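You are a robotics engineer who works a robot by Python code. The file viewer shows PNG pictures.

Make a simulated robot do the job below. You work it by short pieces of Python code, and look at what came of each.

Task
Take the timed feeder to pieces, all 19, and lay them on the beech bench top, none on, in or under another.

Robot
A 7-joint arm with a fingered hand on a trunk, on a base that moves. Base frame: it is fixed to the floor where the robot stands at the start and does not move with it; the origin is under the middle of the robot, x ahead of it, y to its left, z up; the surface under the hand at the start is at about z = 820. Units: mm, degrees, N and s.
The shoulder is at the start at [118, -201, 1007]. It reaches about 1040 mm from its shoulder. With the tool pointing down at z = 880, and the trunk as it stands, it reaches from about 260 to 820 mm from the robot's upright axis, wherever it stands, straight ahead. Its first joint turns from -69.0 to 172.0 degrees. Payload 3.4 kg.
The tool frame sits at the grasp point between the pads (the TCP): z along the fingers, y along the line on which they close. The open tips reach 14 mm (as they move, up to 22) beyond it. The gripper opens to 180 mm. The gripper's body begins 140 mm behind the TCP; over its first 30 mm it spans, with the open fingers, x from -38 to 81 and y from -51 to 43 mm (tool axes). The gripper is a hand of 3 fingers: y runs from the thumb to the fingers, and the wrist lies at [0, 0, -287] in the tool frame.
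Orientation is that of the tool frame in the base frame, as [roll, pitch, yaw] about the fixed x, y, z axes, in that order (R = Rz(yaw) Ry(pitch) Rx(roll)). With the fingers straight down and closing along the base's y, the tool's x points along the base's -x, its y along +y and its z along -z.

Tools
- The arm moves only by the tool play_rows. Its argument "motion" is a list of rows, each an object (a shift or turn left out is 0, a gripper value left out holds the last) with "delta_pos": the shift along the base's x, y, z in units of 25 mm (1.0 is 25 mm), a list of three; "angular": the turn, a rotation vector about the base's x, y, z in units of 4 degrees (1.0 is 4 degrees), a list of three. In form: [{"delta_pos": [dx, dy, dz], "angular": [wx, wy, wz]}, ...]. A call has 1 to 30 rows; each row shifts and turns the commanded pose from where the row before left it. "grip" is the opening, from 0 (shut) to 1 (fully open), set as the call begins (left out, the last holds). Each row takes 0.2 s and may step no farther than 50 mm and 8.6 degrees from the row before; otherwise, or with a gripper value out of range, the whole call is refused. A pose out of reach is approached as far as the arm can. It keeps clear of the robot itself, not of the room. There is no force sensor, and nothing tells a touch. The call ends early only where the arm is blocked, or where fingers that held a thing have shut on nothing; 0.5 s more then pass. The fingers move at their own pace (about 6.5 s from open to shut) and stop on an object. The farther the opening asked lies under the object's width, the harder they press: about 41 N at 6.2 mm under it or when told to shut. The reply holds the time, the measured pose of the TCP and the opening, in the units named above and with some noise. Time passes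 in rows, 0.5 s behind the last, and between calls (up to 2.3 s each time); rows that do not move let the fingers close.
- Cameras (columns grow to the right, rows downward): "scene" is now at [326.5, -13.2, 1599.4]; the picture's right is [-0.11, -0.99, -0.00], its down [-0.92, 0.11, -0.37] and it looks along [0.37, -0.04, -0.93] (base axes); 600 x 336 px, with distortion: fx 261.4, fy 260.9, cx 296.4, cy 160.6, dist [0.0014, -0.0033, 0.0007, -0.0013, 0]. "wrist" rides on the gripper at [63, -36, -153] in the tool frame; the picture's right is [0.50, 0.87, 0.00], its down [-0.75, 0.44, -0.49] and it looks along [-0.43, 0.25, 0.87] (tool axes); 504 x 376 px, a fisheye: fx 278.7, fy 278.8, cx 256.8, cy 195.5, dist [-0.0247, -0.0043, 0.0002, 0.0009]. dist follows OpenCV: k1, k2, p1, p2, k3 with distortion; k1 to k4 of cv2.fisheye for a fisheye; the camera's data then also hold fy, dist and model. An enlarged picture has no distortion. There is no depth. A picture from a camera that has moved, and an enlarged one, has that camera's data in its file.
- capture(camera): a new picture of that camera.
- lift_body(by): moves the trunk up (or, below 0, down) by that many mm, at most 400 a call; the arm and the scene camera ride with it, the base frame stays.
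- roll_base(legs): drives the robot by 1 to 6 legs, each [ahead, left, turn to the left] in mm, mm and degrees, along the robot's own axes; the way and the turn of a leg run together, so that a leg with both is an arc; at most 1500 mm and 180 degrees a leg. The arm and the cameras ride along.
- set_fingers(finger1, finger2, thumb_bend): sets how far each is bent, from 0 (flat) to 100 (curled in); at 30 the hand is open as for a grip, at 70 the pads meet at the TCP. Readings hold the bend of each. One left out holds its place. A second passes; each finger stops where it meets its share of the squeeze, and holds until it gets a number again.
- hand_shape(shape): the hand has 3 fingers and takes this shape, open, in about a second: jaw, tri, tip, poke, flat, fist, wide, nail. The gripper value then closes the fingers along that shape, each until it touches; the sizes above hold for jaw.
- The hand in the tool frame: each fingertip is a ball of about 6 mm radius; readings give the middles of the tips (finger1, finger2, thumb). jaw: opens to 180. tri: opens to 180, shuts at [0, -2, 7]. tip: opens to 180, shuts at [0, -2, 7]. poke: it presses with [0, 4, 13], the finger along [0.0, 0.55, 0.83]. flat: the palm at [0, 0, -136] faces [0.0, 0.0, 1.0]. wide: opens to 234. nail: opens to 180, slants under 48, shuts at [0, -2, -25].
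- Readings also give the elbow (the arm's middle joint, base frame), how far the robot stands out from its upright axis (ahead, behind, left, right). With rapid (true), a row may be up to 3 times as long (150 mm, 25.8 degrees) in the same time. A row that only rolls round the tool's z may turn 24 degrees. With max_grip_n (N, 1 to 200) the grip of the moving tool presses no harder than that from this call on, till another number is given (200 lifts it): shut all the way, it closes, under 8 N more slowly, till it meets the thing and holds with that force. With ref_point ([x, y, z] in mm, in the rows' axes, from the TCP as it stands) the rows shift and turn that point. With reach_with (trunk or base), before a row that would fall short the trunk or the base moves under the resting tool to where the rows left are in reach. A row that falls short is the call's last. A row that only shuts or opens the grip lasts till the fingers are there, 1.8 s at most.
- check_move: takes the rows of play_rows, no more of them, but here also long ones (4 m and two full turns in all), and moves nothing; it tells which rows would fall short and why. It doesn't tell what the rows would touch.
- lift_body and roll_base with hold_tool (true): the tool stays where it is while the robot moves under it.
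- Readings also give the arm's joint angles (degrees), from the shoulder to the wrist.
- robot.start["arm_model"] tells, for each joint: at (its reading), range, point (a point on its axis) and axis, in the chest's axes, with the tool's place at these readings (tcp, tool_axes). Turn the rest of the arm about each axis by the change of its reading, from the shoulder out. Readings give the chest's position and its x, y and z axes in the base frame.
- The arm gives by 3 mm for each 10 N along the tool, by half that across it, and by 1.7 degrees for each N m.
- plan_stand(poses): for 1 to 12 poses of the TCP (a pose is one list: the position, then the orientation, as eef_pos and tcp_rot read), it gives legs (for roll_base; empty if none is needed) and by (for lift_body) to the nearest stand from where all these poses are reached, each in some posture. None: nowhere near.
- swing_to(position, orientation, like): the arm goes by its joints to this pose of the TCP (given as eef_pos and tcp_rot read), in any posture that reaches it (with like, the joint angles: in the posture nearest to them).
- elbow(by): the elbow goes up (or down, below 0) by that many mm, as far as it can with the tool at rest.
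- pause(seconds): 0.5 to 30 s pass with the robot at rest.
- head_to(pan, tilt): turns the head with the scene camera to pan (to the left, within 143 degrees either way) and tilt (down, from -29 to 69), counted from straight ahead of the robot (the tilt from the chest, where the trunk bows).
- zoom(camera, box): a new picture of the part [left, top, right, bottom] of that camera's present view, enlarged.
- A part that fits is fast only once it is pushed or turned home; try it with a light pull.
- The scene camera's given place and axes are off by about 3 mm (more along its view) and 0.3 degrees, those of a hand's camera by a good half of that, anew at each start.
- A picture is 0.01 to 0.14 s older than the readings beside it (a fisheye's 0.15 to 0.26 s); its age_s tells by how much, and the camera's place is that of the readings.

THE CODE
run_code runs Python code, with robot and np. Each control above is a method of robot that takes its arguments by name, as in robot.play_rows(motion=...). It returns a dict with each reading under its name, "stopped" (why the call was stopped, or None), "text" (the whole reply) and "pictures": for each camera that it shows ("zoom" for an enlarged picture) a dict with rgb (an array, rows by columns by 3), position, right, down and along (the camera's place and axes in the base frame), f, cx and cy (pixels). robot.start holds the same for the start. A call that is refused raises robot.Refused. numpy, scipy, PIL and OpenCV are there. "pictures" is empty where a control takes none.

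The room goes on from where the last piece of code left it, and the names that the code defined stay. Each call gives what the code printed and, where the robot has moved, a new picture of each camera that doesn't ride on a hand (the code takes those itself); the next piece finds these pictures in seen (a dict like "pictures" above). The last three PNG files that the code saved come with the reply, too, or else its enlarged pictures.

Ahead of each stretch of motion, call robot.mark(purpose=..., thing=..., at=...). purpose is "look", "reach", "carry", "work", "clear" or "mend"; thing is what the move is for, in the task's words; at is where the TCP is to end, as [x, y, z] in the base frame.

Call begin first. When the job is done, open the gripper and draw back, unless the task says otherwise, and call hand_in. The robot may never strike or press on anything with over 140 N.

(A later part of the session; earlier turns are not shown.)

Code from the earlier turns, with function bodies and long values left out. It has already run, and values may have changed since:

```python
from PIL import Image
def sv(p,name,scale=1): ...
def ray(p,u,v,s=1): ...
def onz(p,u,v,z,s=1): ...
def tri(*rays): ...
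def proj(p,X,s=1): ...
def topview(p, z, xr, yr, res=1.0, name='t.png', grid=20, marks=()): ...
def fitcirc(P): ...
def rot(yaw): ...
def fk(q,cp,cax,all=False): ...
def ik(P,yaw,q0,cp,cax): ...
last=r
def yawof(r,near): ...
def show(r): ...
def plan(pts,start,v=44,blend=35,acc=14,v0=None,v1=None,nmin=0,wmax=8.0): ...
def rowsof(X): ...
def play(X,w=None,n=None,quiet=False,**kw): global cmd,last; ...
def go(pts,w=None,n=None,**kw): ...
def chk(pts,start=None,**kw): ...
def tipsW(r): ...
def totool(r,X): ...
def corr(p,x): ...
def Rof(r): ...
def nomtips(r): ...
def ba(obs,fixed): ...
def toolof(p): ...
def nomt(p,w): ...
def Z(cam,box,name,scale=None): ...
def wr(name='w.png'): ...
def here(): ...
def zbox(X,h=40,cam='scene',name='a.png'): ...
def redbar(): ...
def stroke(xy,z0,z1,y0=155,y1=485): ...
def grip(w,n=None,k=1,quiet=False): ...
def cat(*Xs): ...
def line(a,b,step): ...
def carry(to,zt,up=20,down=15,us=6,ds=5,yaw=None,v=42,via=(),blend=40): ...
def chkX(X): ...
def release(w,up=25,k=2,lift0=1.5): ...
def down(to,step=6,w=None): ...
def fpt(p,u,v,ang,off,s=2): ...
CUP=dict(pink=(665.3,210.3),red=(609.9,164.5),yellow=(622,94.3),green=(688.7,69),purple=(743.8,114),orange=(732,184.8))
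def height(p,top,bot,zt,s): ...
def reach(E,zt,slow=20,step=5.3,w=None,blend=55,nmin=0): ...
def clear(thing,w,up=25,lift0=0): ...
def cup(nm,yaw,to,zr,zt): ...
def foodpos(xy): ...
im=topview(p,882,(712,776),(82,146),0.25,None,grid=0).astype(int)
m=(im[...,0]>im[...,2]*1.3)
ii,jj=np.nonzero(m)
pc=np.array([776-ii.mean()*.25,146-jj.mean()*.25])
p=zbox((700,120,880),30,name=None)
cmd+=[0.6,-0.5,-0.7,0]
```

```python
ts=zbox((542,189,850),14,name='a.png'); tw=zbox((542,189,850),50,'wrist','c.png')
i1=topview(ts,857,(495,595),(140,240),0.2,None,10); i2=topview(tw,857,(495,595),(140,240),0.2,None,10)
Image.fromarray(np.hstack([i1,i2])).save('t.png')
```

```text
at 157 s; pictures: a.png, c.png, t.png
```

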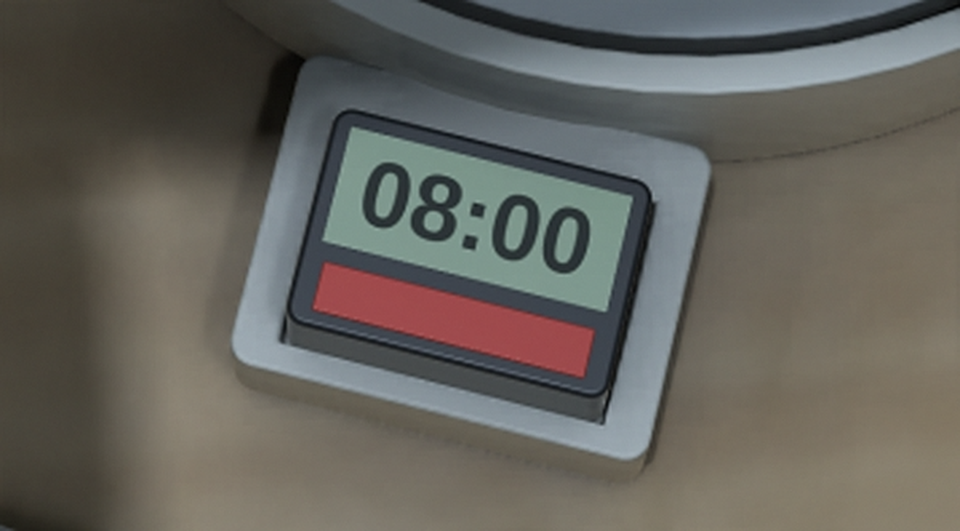

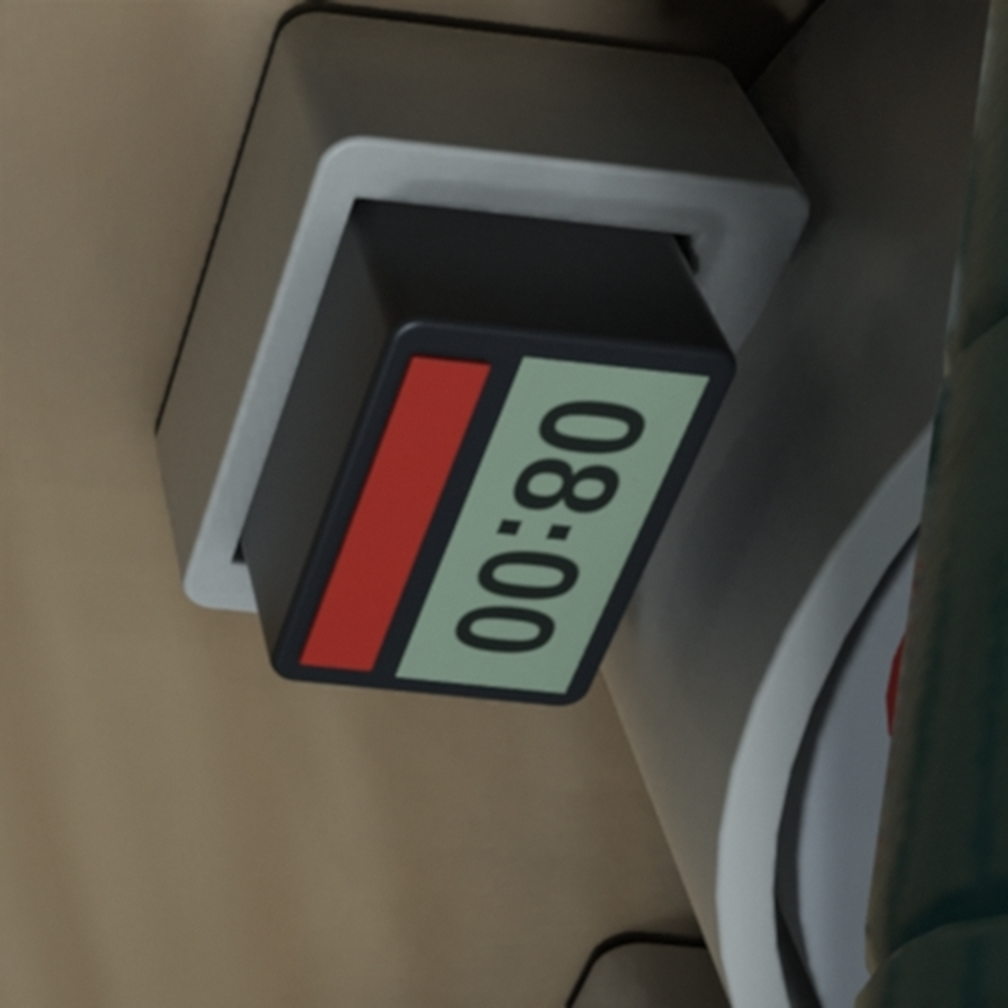

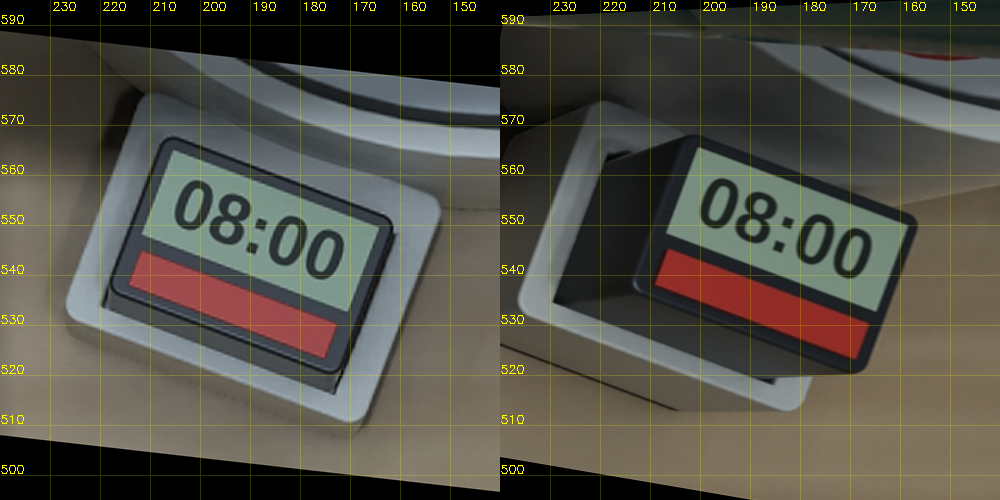

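```python
TP=[]
for u1,u2 in [((351,127),(710,377)),((630,195),(565,692)),((584,377),(300,664)),((313,308),(414,356)),((277,342),(355,198)),((604,424),(232,561)),((237,380),(285,12))]:
    t=tri(ray(ts,*u1,1.6),ray(tw,*u2,2)); print(t); TP.append(t[0])
TP=np.array(TP); tc=TP[:4].mean(0); dd=(TP[0]+TP[3]-TP[1]-TP[2]); print(tc,np.degrees(np.arctan2(dd[1],dd[0])))
```

```text
(array([564. , 205.6, 862. ]), [0.1, 0.1])
(array([548.8, 165. , 862. ]), [0.0, 0.0])
(array([522.7, 175.5, 862.4]), [0.2, 0.2])
(array([537.4, 214.3, 862.2]), [0.1, 0.1])
(array([536. , 220.1, 846.1]), [0.2, 0.2])
(array([518.3, 172.2, 845.3]), [0.3, 0.3])
(array([534.6, 226.8, 823.6]), [0.2, 0.2])
[543.2 190.1 862.2] 69.41754889273614
at 157 s; pictures: none, as the robot has not moved
```

```python
robot.mark(purpose='reach',thing='timer of the timed feeder',at=[533,193.5,860])
reach((532.7,193.5,860,429.5),905,w=80,slow=18)
g=Z('wrist',[165,75,345,255],'b.png',1.5)
grip(0,n=15); 
if last['bend'][2]<63: grip(0,n=15)
g=Z('wrist',[165,75,345,255],'c.png',1.5); a7=zbox((542,189,850),22,name='a.png')
```

```text
11 rows: every row is in reach
t 159.3 pos [532.6, 194.5, 860.0] rot [-179.8, 0.2, 69.3] | cmd [532.7 193.5 860.  429.5] | w 79.6 bend [52.0, 52.0, 52.0] tips [[40.3, 22.3, 6.9], [-39.9, 23.2, 6.7], [0.3, -45.8, 5.7]] q [131.4, 34.2, -93.7, 114.1, -69.5, 91.0, -80.2] stopped None
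  >> joints allow a turn about the tool's z of: [270.0, -90.0]
at [532.6 194.3 859.7]
t 162.1 pos [531.5, 193.0, 859.8] rot [-179.8, 0.2, 69.4] | cmd [532.7 193.5 860.  429.5] | w 31.9 bend [59.0, 58.0, 68.0] tips [[27.6, 15.2, 6.9], [-30.1, 15.7, 7.2], [0.4, -8.0, 6.0]] q [131.4, 34.1, -93.7, 114.1, -69.6, 90.9, -80.1] stopped None
  >> joints allow a turn about the tool's z of: [270.0, -90.0]
at 162 s; pictures: scene, b.png, c.png, a.png
```

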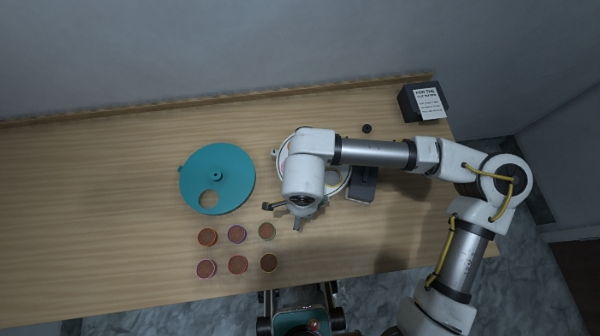

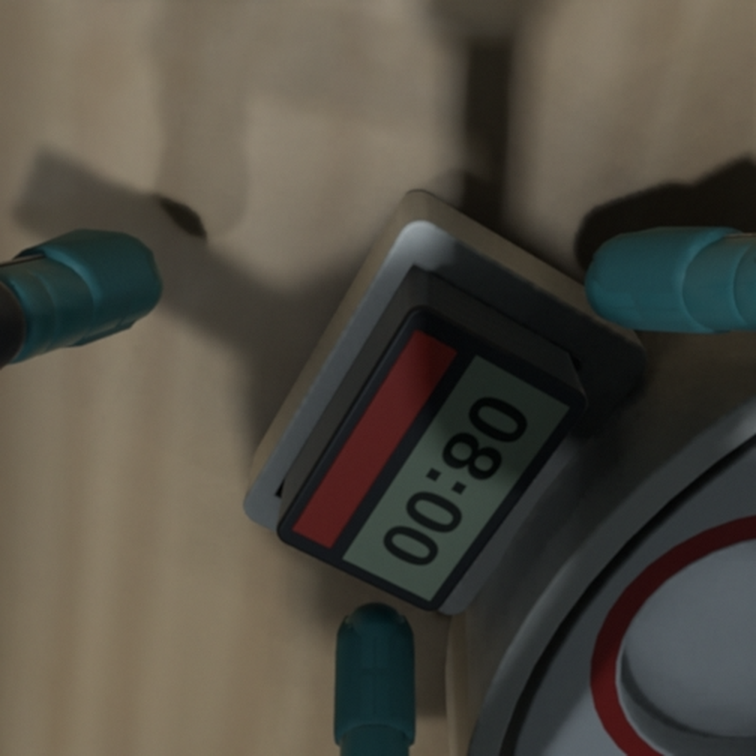

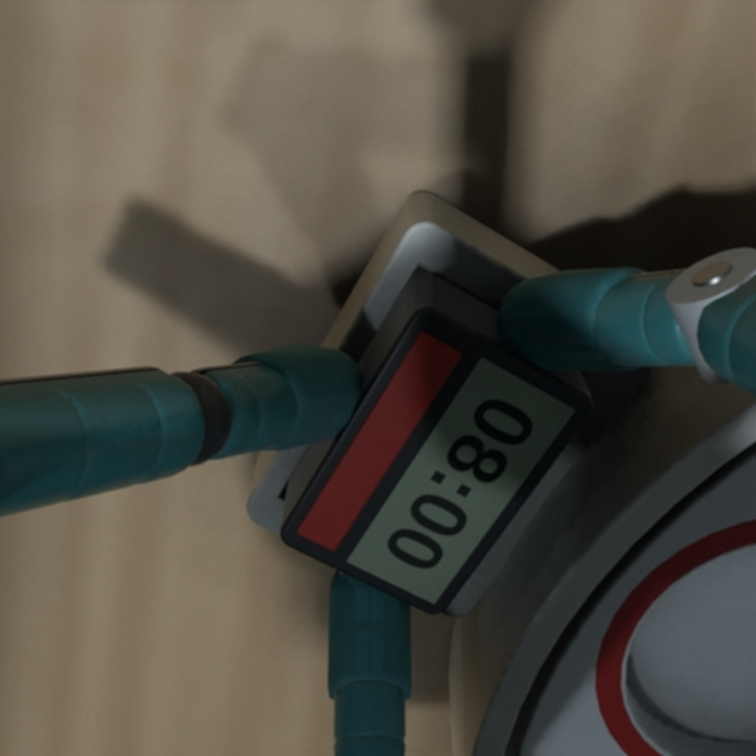

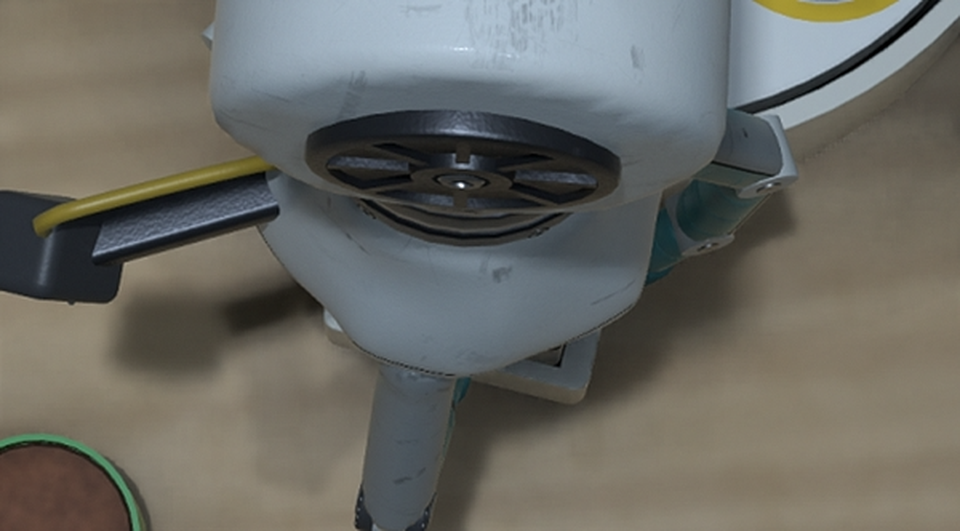

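```python
robot.mark(purpose='carry',thing='timer of the timed feeder',at=[533,193.5,895])
play(cat(line(cmd,cmd+[0,0,14,0],3.5),line(cmd+[0,0,14,0],cmd+[0,0,35,0],7))); print(here())
g=Z('wrist',[165,75,345,255],'c.png',2); a7=zbox((542,189,850),22,name='a.png')
```

```text
t 164.1 pos [532.5, 194.1, 895.2] rot [180.0, 0.0, 69.4] | cmd [532.7 193.5 895.  429.5] | w 31.3 bend [59.0, 58.0, 68.0] tips [[27.6, 15.2, 6.9], [-30.3, 17.1, 6.4], [0.1, -5.4, 4.3]] q [134.7, 33.9, -92.2, 111.9, -66.1, 93.4, -81.3] stopped None
  >> joints allow a turn about the tool's z of: [270.0, -90.0]
[532.8 194.9 895.1]
at 164 s; pictures: scene, c.png, a.png
```

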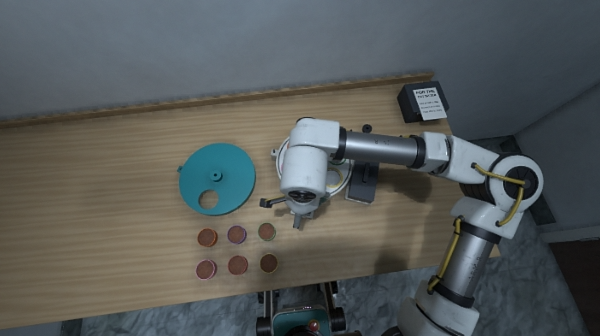

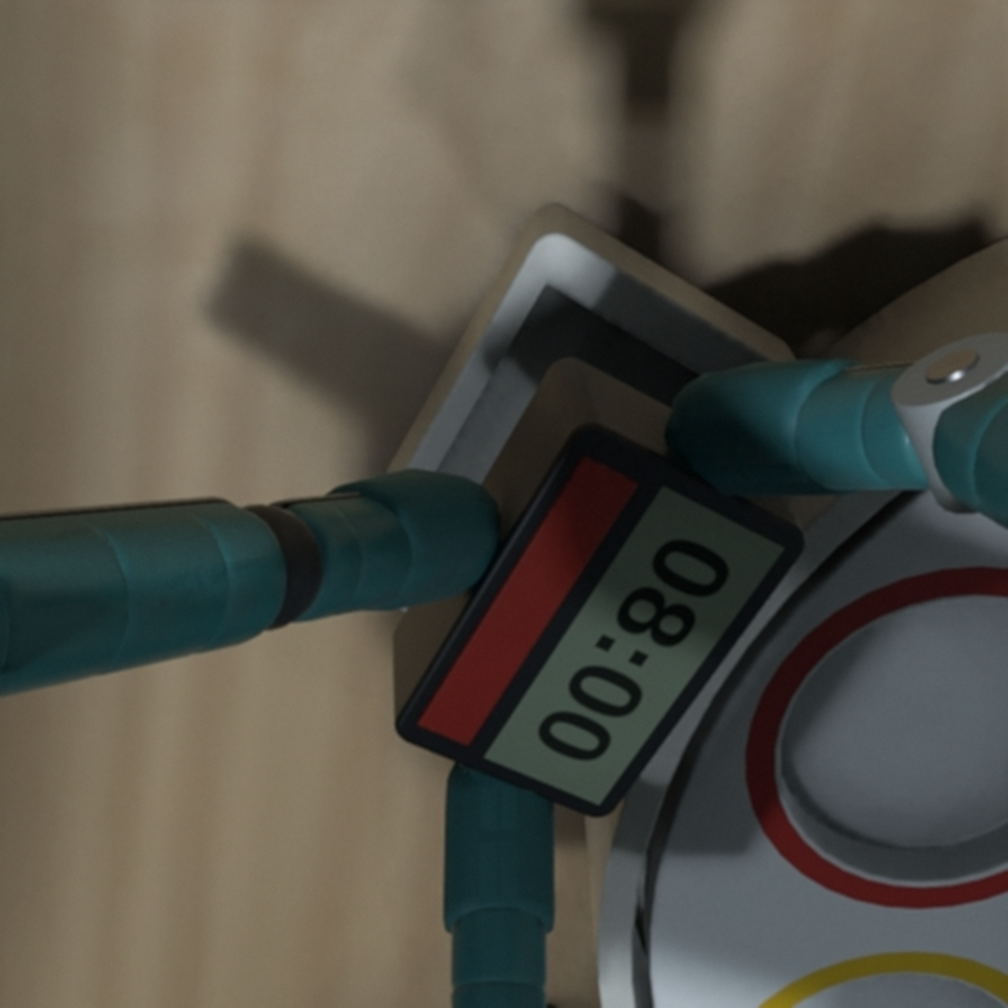

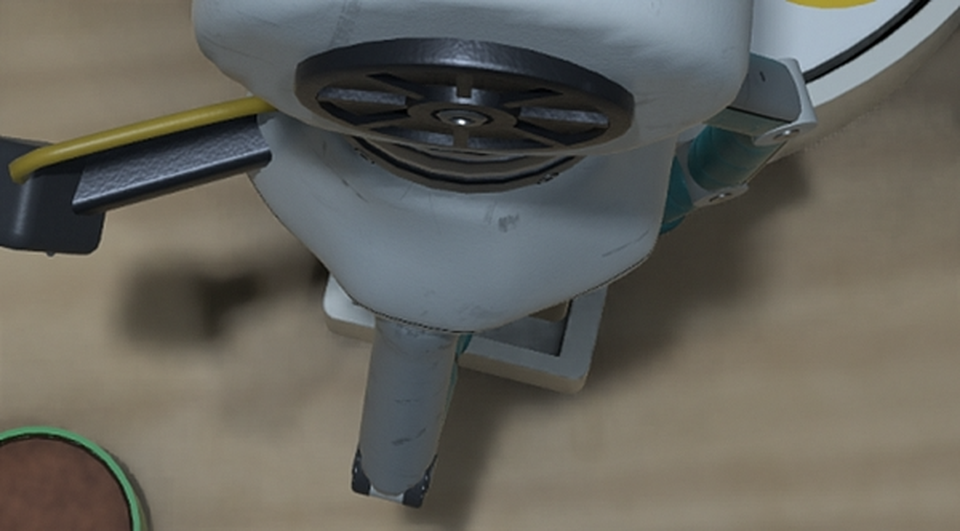

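```python
for z in (892,895,898): print(z,np.linalg.norm(onz(g,663,487,z,2)-onz(g,784,546,z,2)),np.linalg.norm(onz(g,598,805,z,2)-onz(g,784,546,z,2)),height(g,(585,423),(562,357),z,2),height(g,(395,725),(393,635),z,2))
zt_=895; hh=height(g,(585,423),(562,357),zt_,2); zc=818+hh-1; print(zc)
assert 838<zc<856
X=carry((415,195,zc),895,up=0,down=14,ds=3.5,blend=30,v=30); assert chkX(X)
robot.mark(purpose='carry',thing='timer of the timed feeder',at=[415,195,zc])
play(X); print(here())
g=Z('wrist',[165,75,345,255],'c.png',2); a7=zbox((500,189,830),30,name='a.png')
```

```text
892 17.080046852997693 44.11949359899245 27.283900459051893 24.773446094693554
895 16.753236040503573 43.27530811905735 26.76184839714756 24.299429242388328
898 16.42642522800956 42.43112263912223 26.239796335243454 23.825412390083102
843.7618483971476
11 rows: every row is in reach
t 166.7 pos [414.2, 194.9, 843.2] rot [-179.9, -0.1, 69.5] | cmd [415.  195.  843.8 429.5] | w 29.6 bend [59.0, 57.0, 69.0] tips [[26.9, 17.4, 7.3], [-30.0, 18.1, 6.4], [-0.4, -6.4, 6.5]] q [135.0, 32.7, -92.2, 132.0, -66.0, 84.6, -61.8] stopped None
  >> joints allow a turn about the tool's z of: [250.0, -120.0]
[414.3 195.2 843.5]
at 167 s; pictures: scene, c.png, a.png
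```

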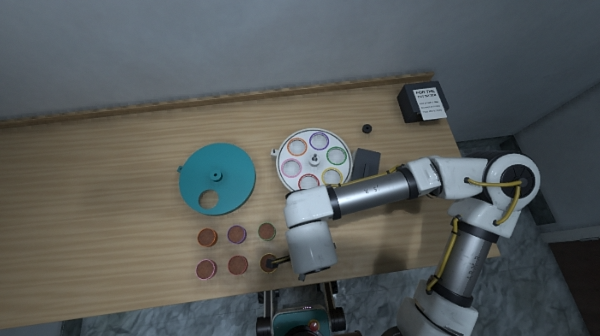

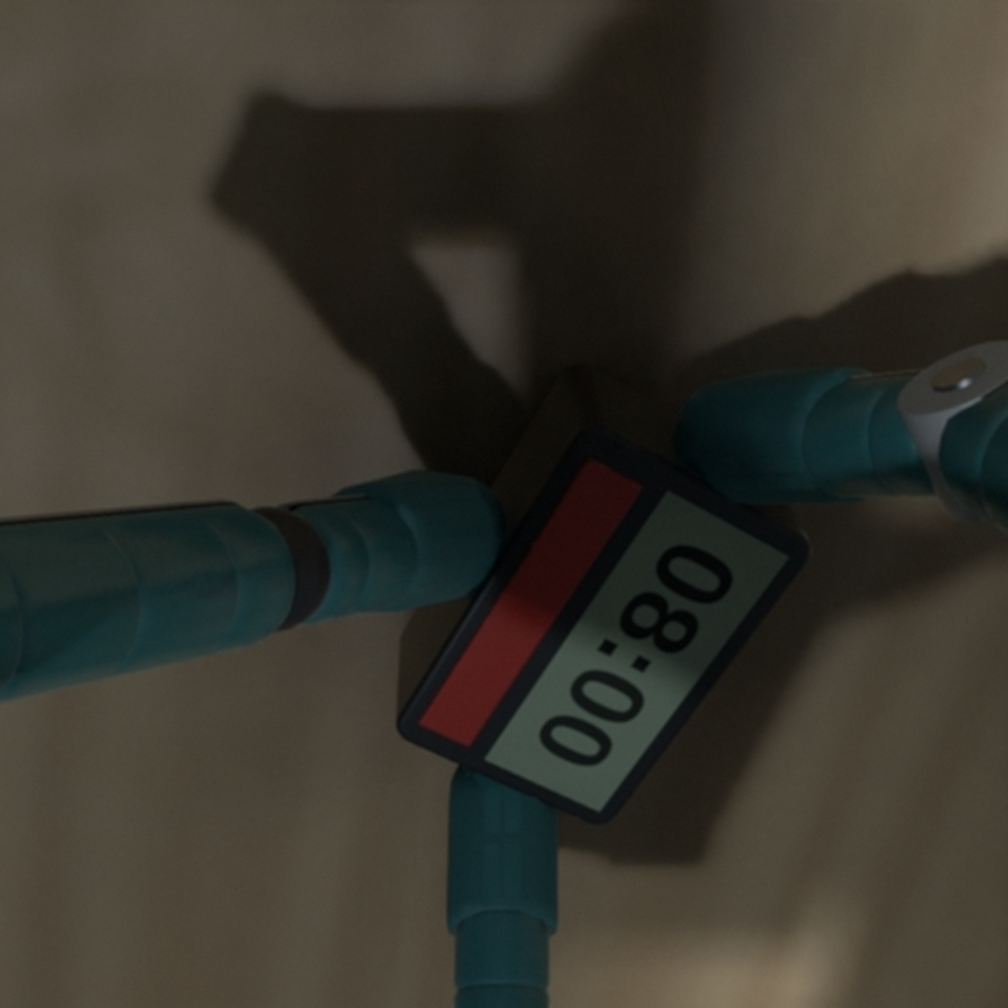

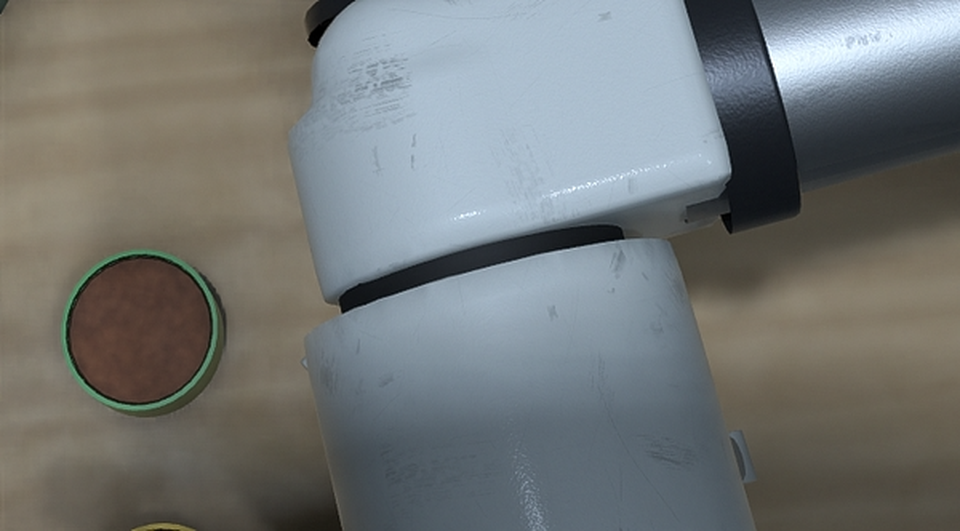

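```python
clear('timer of the timed feeder',76,lift0=-0.5)
robot.mark(purpose='reach',thing='carousel of the timed feeder',at=[676.5,139.7,884])
reach((676.5,139.7,884,429.5),968,w=54,slow=22,blend=40)
grip(0,n=25); print(here()); assert 25<last['grip_width']<35
g=Z('wrist',[195,125,315,245],'b.png',1.5)
robot.mark(purpose='carry',thing='carousel of the timed feeder',at=[676.5,139.7,930])
play(cat(line(cmd,cmd+[0,0,16,0],4),line(cmd+[0,0,16,0],cmd+[0,0,46,0],6))); print(here())
a7=zbox((600,140,860),60); wr()
```

```text
t 170.2 pos [414.5, 196.0, 868.3] rot [-179.8, -0.1, 69.5] | cmd [415.  195.  868.8 429.5] | w 76.5 bend [53.0, 53.0, 53.0] tips [[39.3, 22.5, 7.1], [-39.2, 22.0, 6.6], [-0.1, -43.6, 6.6]] q [136.5, 32.7, -89.8, 130.4, -62.8, 86.7, -62.7] stopped None
  >> joints allow a turn about the tool's z of: [250.0, -120.0]
18 rows: every row is in reach
t 174.1 pos [675.7, 138.9, 884.3] rot [-179.8, 0.0, 69.2] | cmd [676.5 139.7 884.  429.5] | w 53.1 bend [58.0, 58.0, 58.0] tips [[28.6, 16.8, 7.3], [-28.0, 15.8, 7.6], [0.3, -32.8, 7.0]] q [129.0, 35.4, -93.5, 90.0, -74.0, 98.0, -104.4] stopped None
  >> joints allow a turn about the tool's z of: [290.0, -60.0]
at [675.8 138.4 884.3]
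t 176.0 pos [675.6, 139.3, 883.8] rot [-179.8, 0.0, 69.5] | cmd [676.5 139.7 884.  429.5] | w 30.5 bend [64.0, 64.0, 63.0] tips [[16.3, 9.9, 7.0], [-18.3, 10.8, 7.0], [0.2, -20.3, 5.7]] q [129.0, 35.4, -93.6, 90.0, -74.0, 97.9, -104.3] stopped None
  >> joints allow a turn about the tool's z of: [290.0, -60.0]
[676.5 139.3 883.3]
t 178.4 pos [676.6, 140.8, 929.6] rot [-179.8, 0.0, 69.5] | cmd [676.5 139.7 930.  429.5] | w 30.5 bend [64.0, 64.0, 63.0] tips [[15.7, 9.4, 6.0], [-18.3, 10.8, 7.0], [0.3, -19.1, 6.6]] q [132.6, 33.8, -92.7, 86.5, -71.1, 101.5, -105.5] stopped None
  >> joints allow a turn about the tool's z of: [300.0, -60.0]
[676.3 141.4 930.2]
at 178 s; pictures: scene, b.png, a.png, w.png
```

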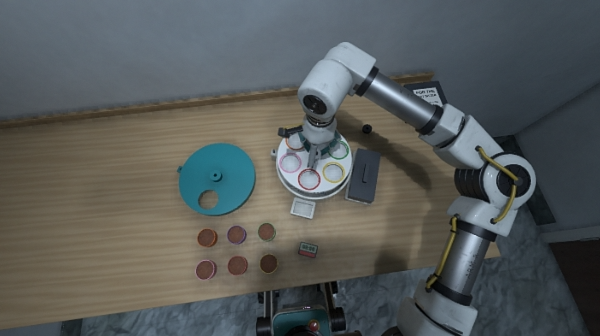

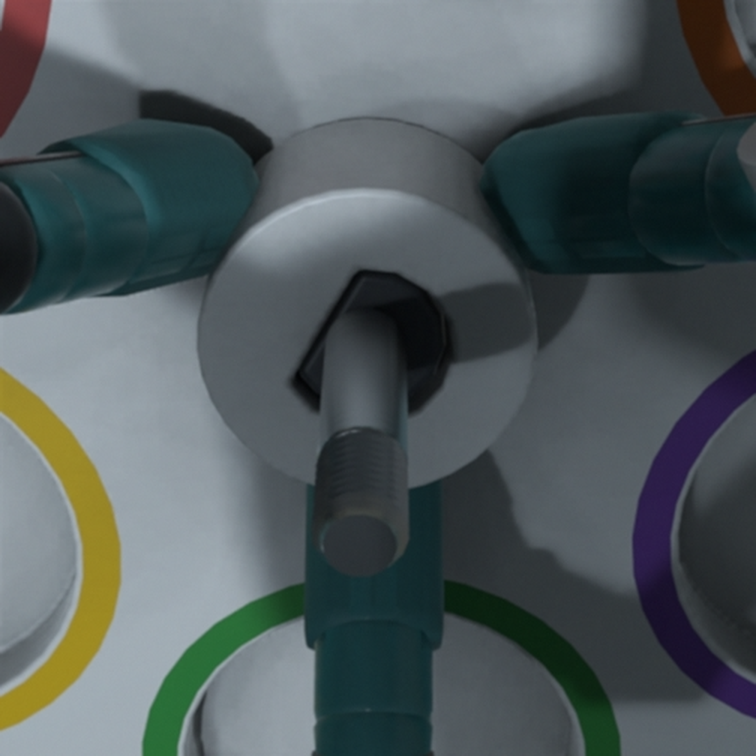

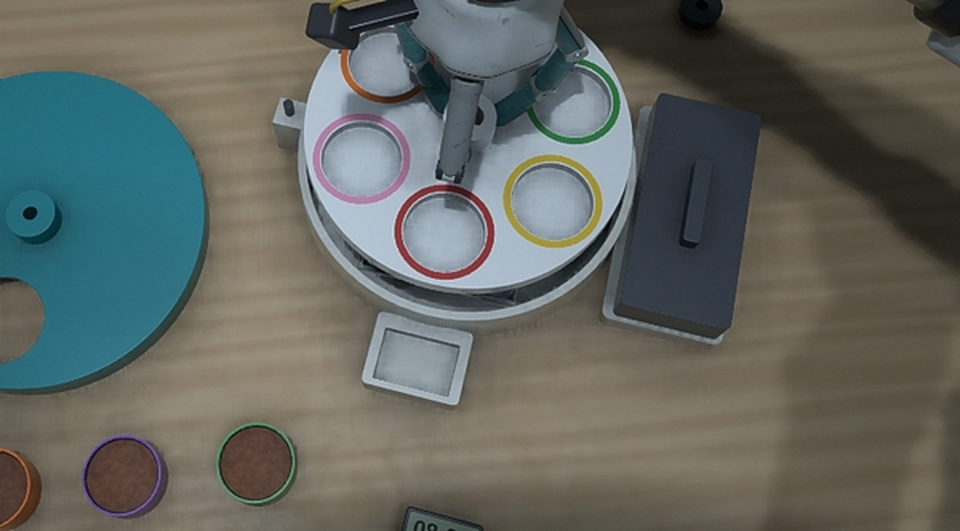

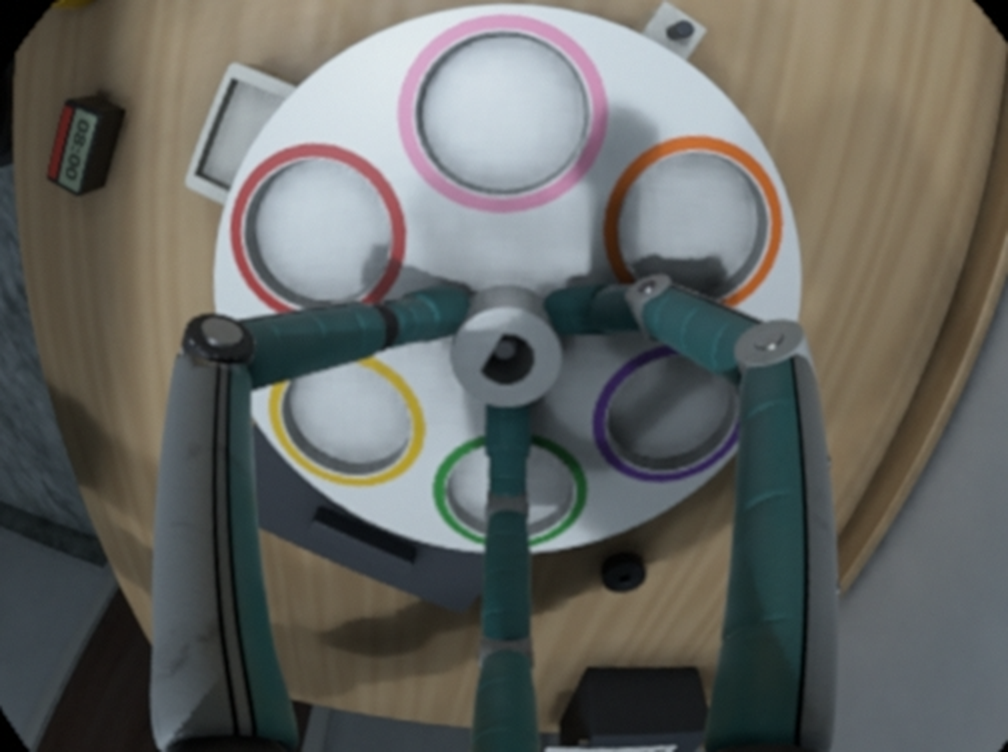

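```python
a7=zbox((580,150,895),13)
print(proj(a7,[(573,155,912.5),(573,155,902.5),(573,155,892.5)],1.6))
```

```text
[[465.7 281.5]
 [461.2 300.7]
 [456.8 319.4]]
at 178 s; pictures: a.png
```

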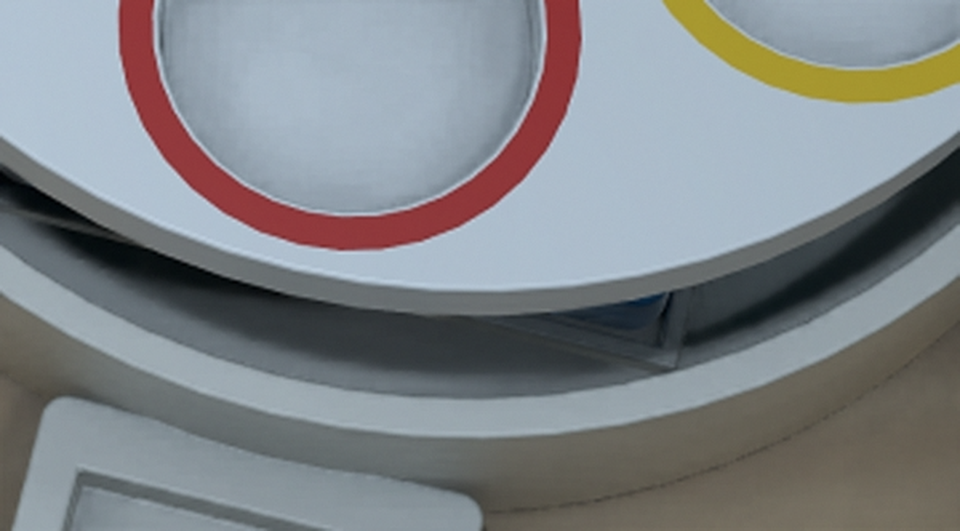

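```python
X=carry((630,-218,848.5),1000,up=42,us=8.4,down=18,ds=4.5,blend=28,v=38); assert chkX(X)
robot.mark(purpose='carry',thing='carousel of the timed feeder',at=[630,-218,848.5])
play(X); print(here())
a7=zbox((630,-218,830),45,name='b.png'); wr(); ins=zbox((670,140,850),42)
```

```text
25 rows: every row is in reach
t 183.8 pos [629.2, -218.7, 848.0] rot [-179.8, 0.0, 69.5] | cmd [ 630.  -218.   848.5  429.5] | w 30.5 bend [65.0, 64.0, 63.0] tips [[15.5, 8.8, 6.0], [-17.9, 10.1, 7.0], [0.0, -20.1, 5.5]] q [141.9, 75.3, -110.2, 90.6, -82.1, 101.6, -144.9] stopped None
  >> joints allow a turn about the tool's z of: [320.0, -20.0]
[ 629.5 -218.7  848.4]
at 184 s; pictures: scene, b.png, w.png, a.png
```

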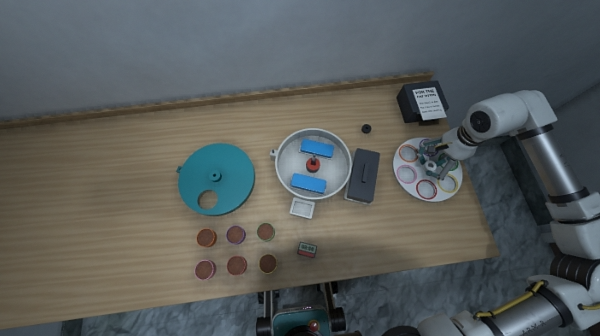

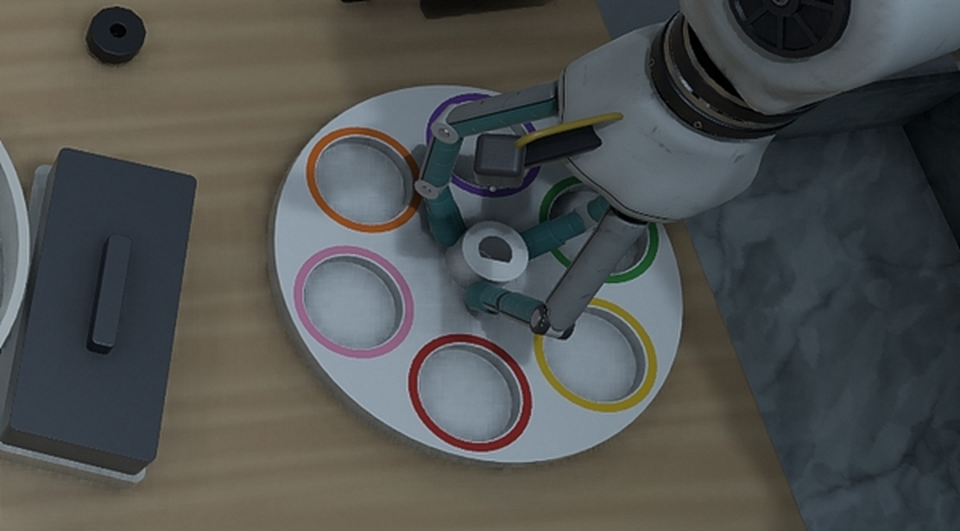

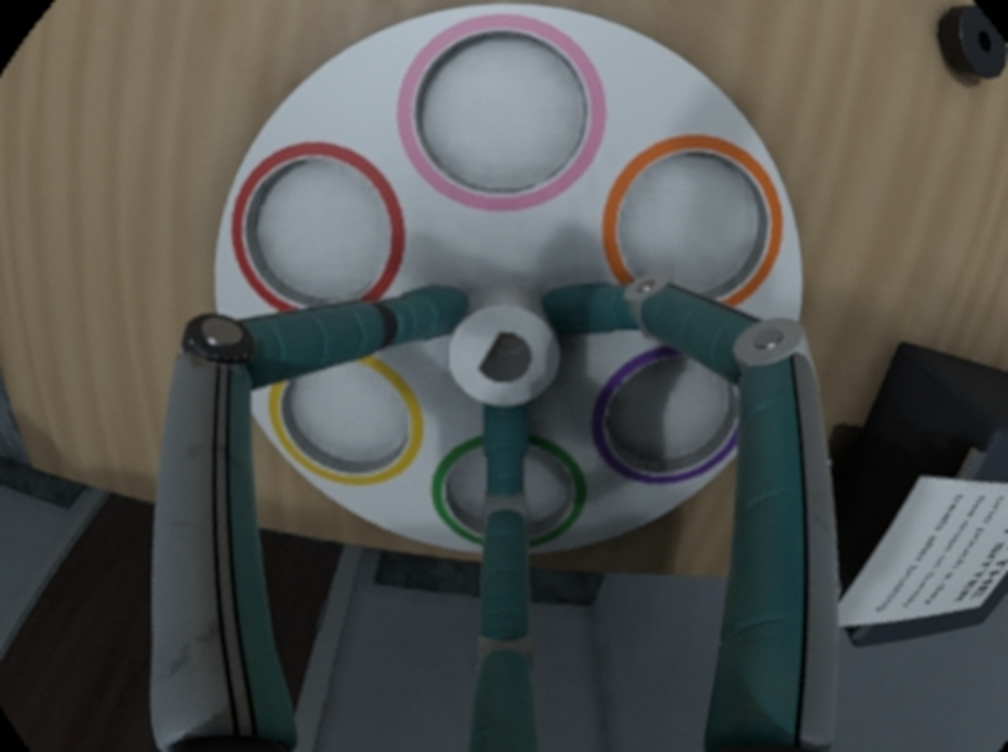

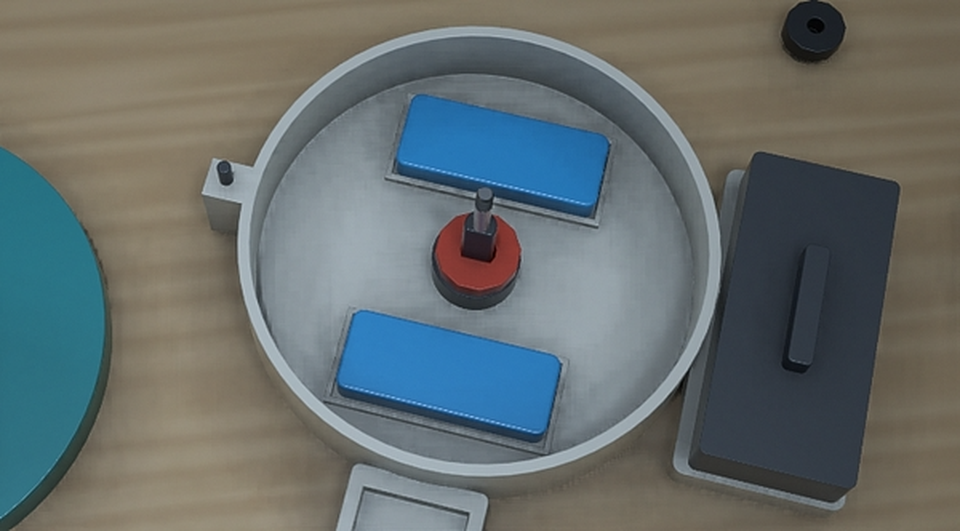

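```python
ins2=zbox((676,140,855),12,name='b.png')
go([cmd+[0,0,-2.5,0]]); h=here(); print(h)
if h[2]-cmd[2]<1.0:
    go([cmd+[0,0,-2.5,0]]); h=here(); print(h)
clear('carousel of the timed feeder',56,up=32,lift0=2)
robot.mark(purpose='reach',thing='battery cover of the timed feeder',at=[621,-9,883])
reach((621,-9,925,340.4),935,slow=0,blend=35)
g=Z('wrist',[135,55,375,295],'c.png',2); a7=zbox((621,-7,870),30,name='a.png')
```

```text
t 184.2 pos [629.2, -218.6, 847.6] rot [-179.8, 0.0, 69.5] | cmd [ 630.  -218.   846.   429.5] | w 30.6 bend [65.0, 64.0, 63.0] tips [[15.5, 8.8, 6.0], [-17.9, 10.1, 7.0], [0.0, -20.1, 5.5]] q [141.8, 75.3, -110.2, 90.6, -82.1, 101.4, -145.0] stopped None
  >> joints allow a turn about the tool's z of: [320.0, -20.0]
[ 629.5 -218.6  848. ]
t 186.7 pos [630.1, -217.0, 878.1] rot [-179.9, -0.1, 69.5] | cmd [ 630.  -218.   878.   429.5] | w 55.7 bend [57.0, 57.0, 58.0] tips [[30.5, 17.3, 6.8], [-29.7, 16.6, 6.8], [0.0, -34.1, 7.5]] q [146.2, 73.7, -111.9, 88.8, -80.5, 103.9, -145.3] stopped None
  >> joints allow a turn about the tool's z of: [320.0, -20.0]
16 rows: every row is in reach
t 190.3 pos [621.6, -8.9, 925.0] rot [179.8, 0.1, -19.6] | cmd [621.   -9.  925.  340.4] | w 55.7 bend [57.0, 57.0, 58.0] tips [[30.5, 17.3, 6.8], [-29.7, 16.6, 6.8], [0.0, -34.1, 7.5]] q [149.7, 54.8, -112.4, 100.1, -66.3, 97.9, -28.4] stopped None
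  >> joints allow a turn about the tool's z of: [210.0, -140.0]
at [621.3  -8.7 925. ]
at 190 s; pictures: scene, b.png, c.png, a.png
```

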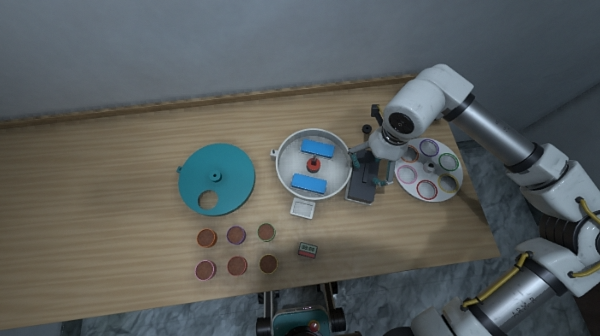

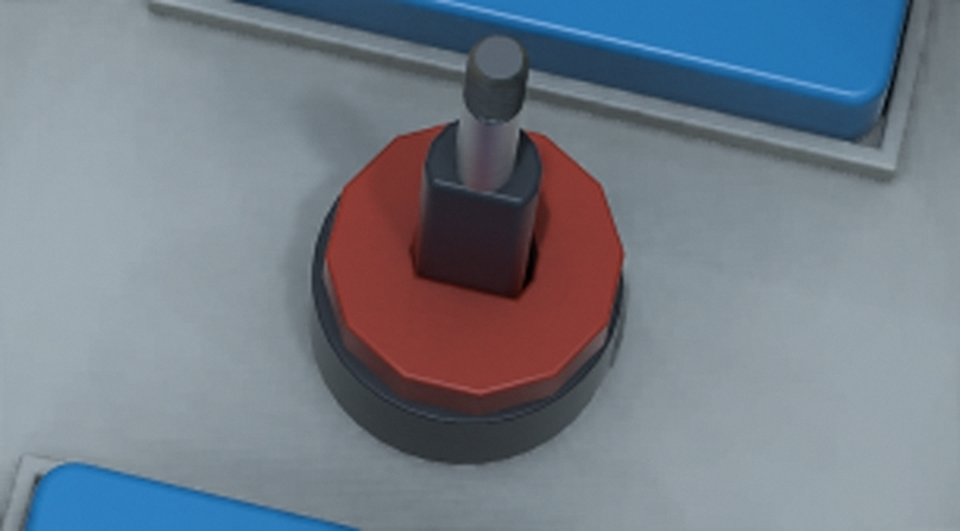

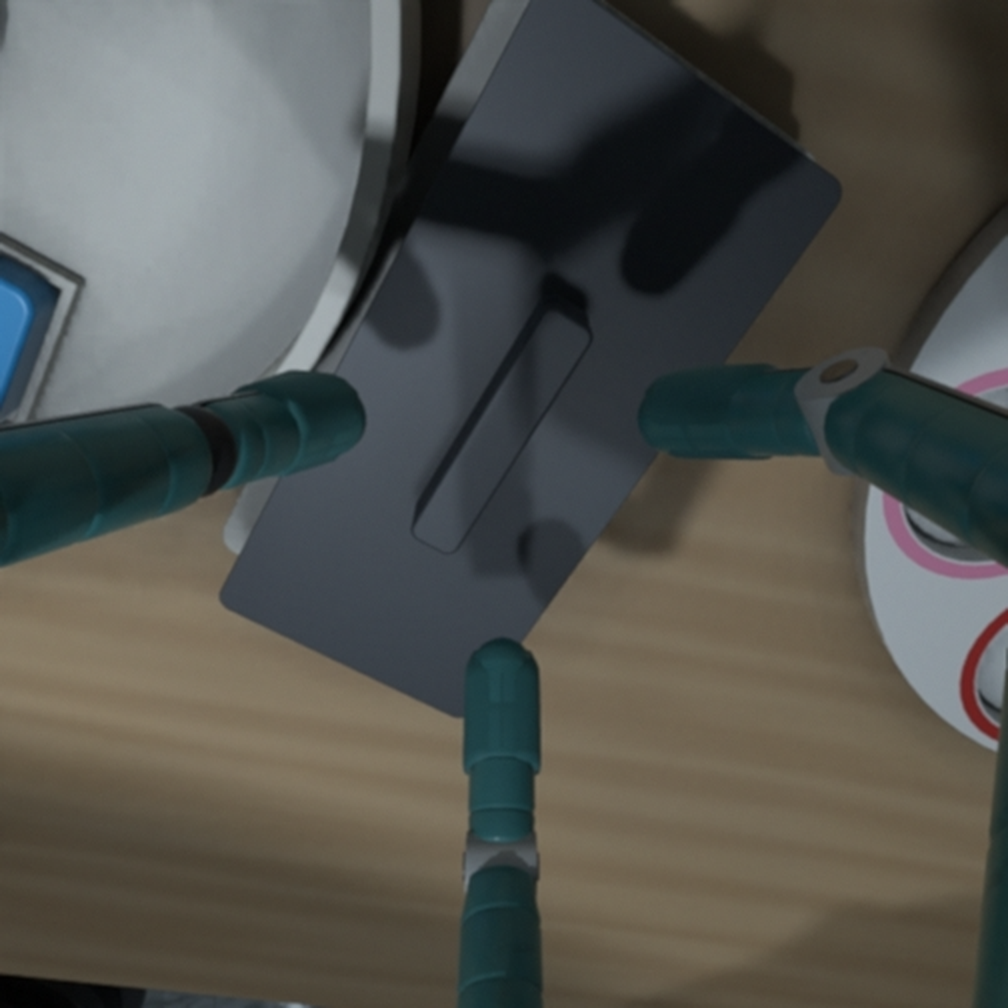

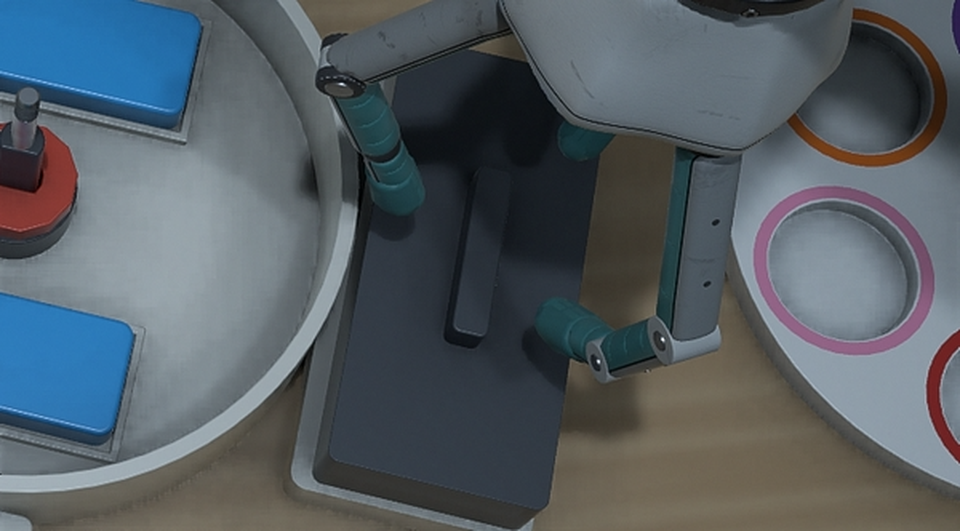

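```python
r0=tri(ray(a7,469,334,1.6),ray(g,432,546,2)); r1=tri(ray(a7,495,169,1.6),ray(g,573,320,2)); cf=tri(ray(a7,331,458,1.6),ray(g,221,603,2)); print(r0,r1,cf)
print((r0[0]+r1[0])/2,height(a7,(469,334),(462,346),r0[0][2],1.6),height(a7,(331,458),(314,479),cf[0][2],1.6))
print('box rim',tri(ray(a7,294,484,1.6),ray(g,225,541,2)))
print('ice frame corner',tri(ray(a7,146,326,1.6),ray(g,82,281,2)))
```

```text
(array([594.1,   3.6, 882.8]), [1.0, 1.0]) (array([649. , -16.5, 884.3]), [1.0, 1.0]) (array([561.7,  52.5, 868.6]), [1.0, 1.0])
[621.6  -6.5 883.6] 11.987387294126393 29.731762386481478
box rim (array([561.6,  59.4, 836.5]), [0.9, 0.9])
ice frame corner (array([623.9,  98.9, 829.3]), [1.4, 1.4])
at 190 s; pictures: none, as the robot has not moved
```

```python
B=np.array([621,-8.6,900,340.4]); E=np.array([621,-8.6,884.5,340.4])
play(cat(plan([B],cmd,v=14,v0=10,v1=7),line(B,E,5.2))); h=here(); print(h); assert h[2]<887
grip(0,n=20); print(here())
g=Z('wrist',[185,105,325,245],'b.png',1.5)
assert 4<last['grip_width']<22
robot.mark(purpose='carry',thing='battery cover of the timed feeder',at=[621,-8.6,925])
play(cat(line(cmd,cmd+[0,0,14,0],3.5),line(cmd+[0,0,14,0],cmd+[0,0,40,0],6.5))); print(here())
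g=Z('wrist',[135,55,375,295],'c.png',2); a7=zbox((621,-7,870),35,name='a.png')
```

```text
t 191.9 pos [620.2, -7.7, 886.0] rot [179.9, 0.1, -19.6] | cmd [621.   -8.6 884.5 340.4] | w 55.5 bend [57.0, 57.0, 58.0] tips [[30.5, 17.3, 6.8], [-29.7, 16.6, 6.8], [0.0, -34.1, 7.5]] q [147.7, 55.9, -114.6, 103.1, -68.5, 93.6, -27.6] stopped None
  >> joints allow a turn about the tool's z of: [210.0, -140.0]
[620.8  -7.9 885.1]
t 195.5 pos [619.7, -11.5, 885.0] rot [179.5, 0.2, -19.5] | cmd [621.   -8.6 884.5 340.4] | w 21.4 bend [71.0, 71.0, 63.0] tips [[3.0, 4.3, 3.7], [-4.3, 3.9, 4.5], [0.2, -16.0, 3.9]] q [147.7, 55.9, -114.7, 103.0, -68.6, 93.9, -27.5] stopped stopped in row 1: the held thing left the tool; the commanded pose is now the measured one
  >> joints allow a turn about the tool's z of: [210.0, -140.0]
  >> stopped in row 1: the held thing left the tool; the commanded pose is now the measured one
Traceback (most recent call last):
  File "code49", line 3, in <module>
    grip(0,n=20); print(here())
    ~~~~^^^^^^^^
  File "code23", line 1, in grip
    def grip(w,n=None,k=1,quiet=False): return play(np.array([cmd]*(k+1)),w,n,quiet)
                                               ~~~~^^^^^^^^^^^^^^^^^^^^^^^^^^^^^^^^^
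  File "code9", line 49, in play
    show(r); cmd=np.r_[r['eef_pos'],yawof(r,cmd[3])]; raise RuntimeError('stopped: '+str(r['stopped']))
                                                      ^^^^^^^^^^^^^^^^^^^^^^^^^^^^^^^^^^^^^^^^^^^^^^^^^
RuntimeError: stopped: stopped in row 1: the held thing left the tool; the commanded pose is now the measured one
at 196 s; pictures: scene
```

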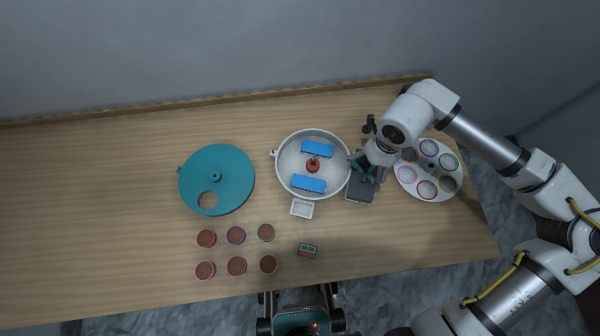

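```python
g=Z('wrist',[185,105,325,245],'b.png',2); a7=zbox((621,-7,875),16,name='a.png'); print(here())
```

```text
[620.2 -10.8 885.5]
at 196 s; pictures: b.png, a.png
```

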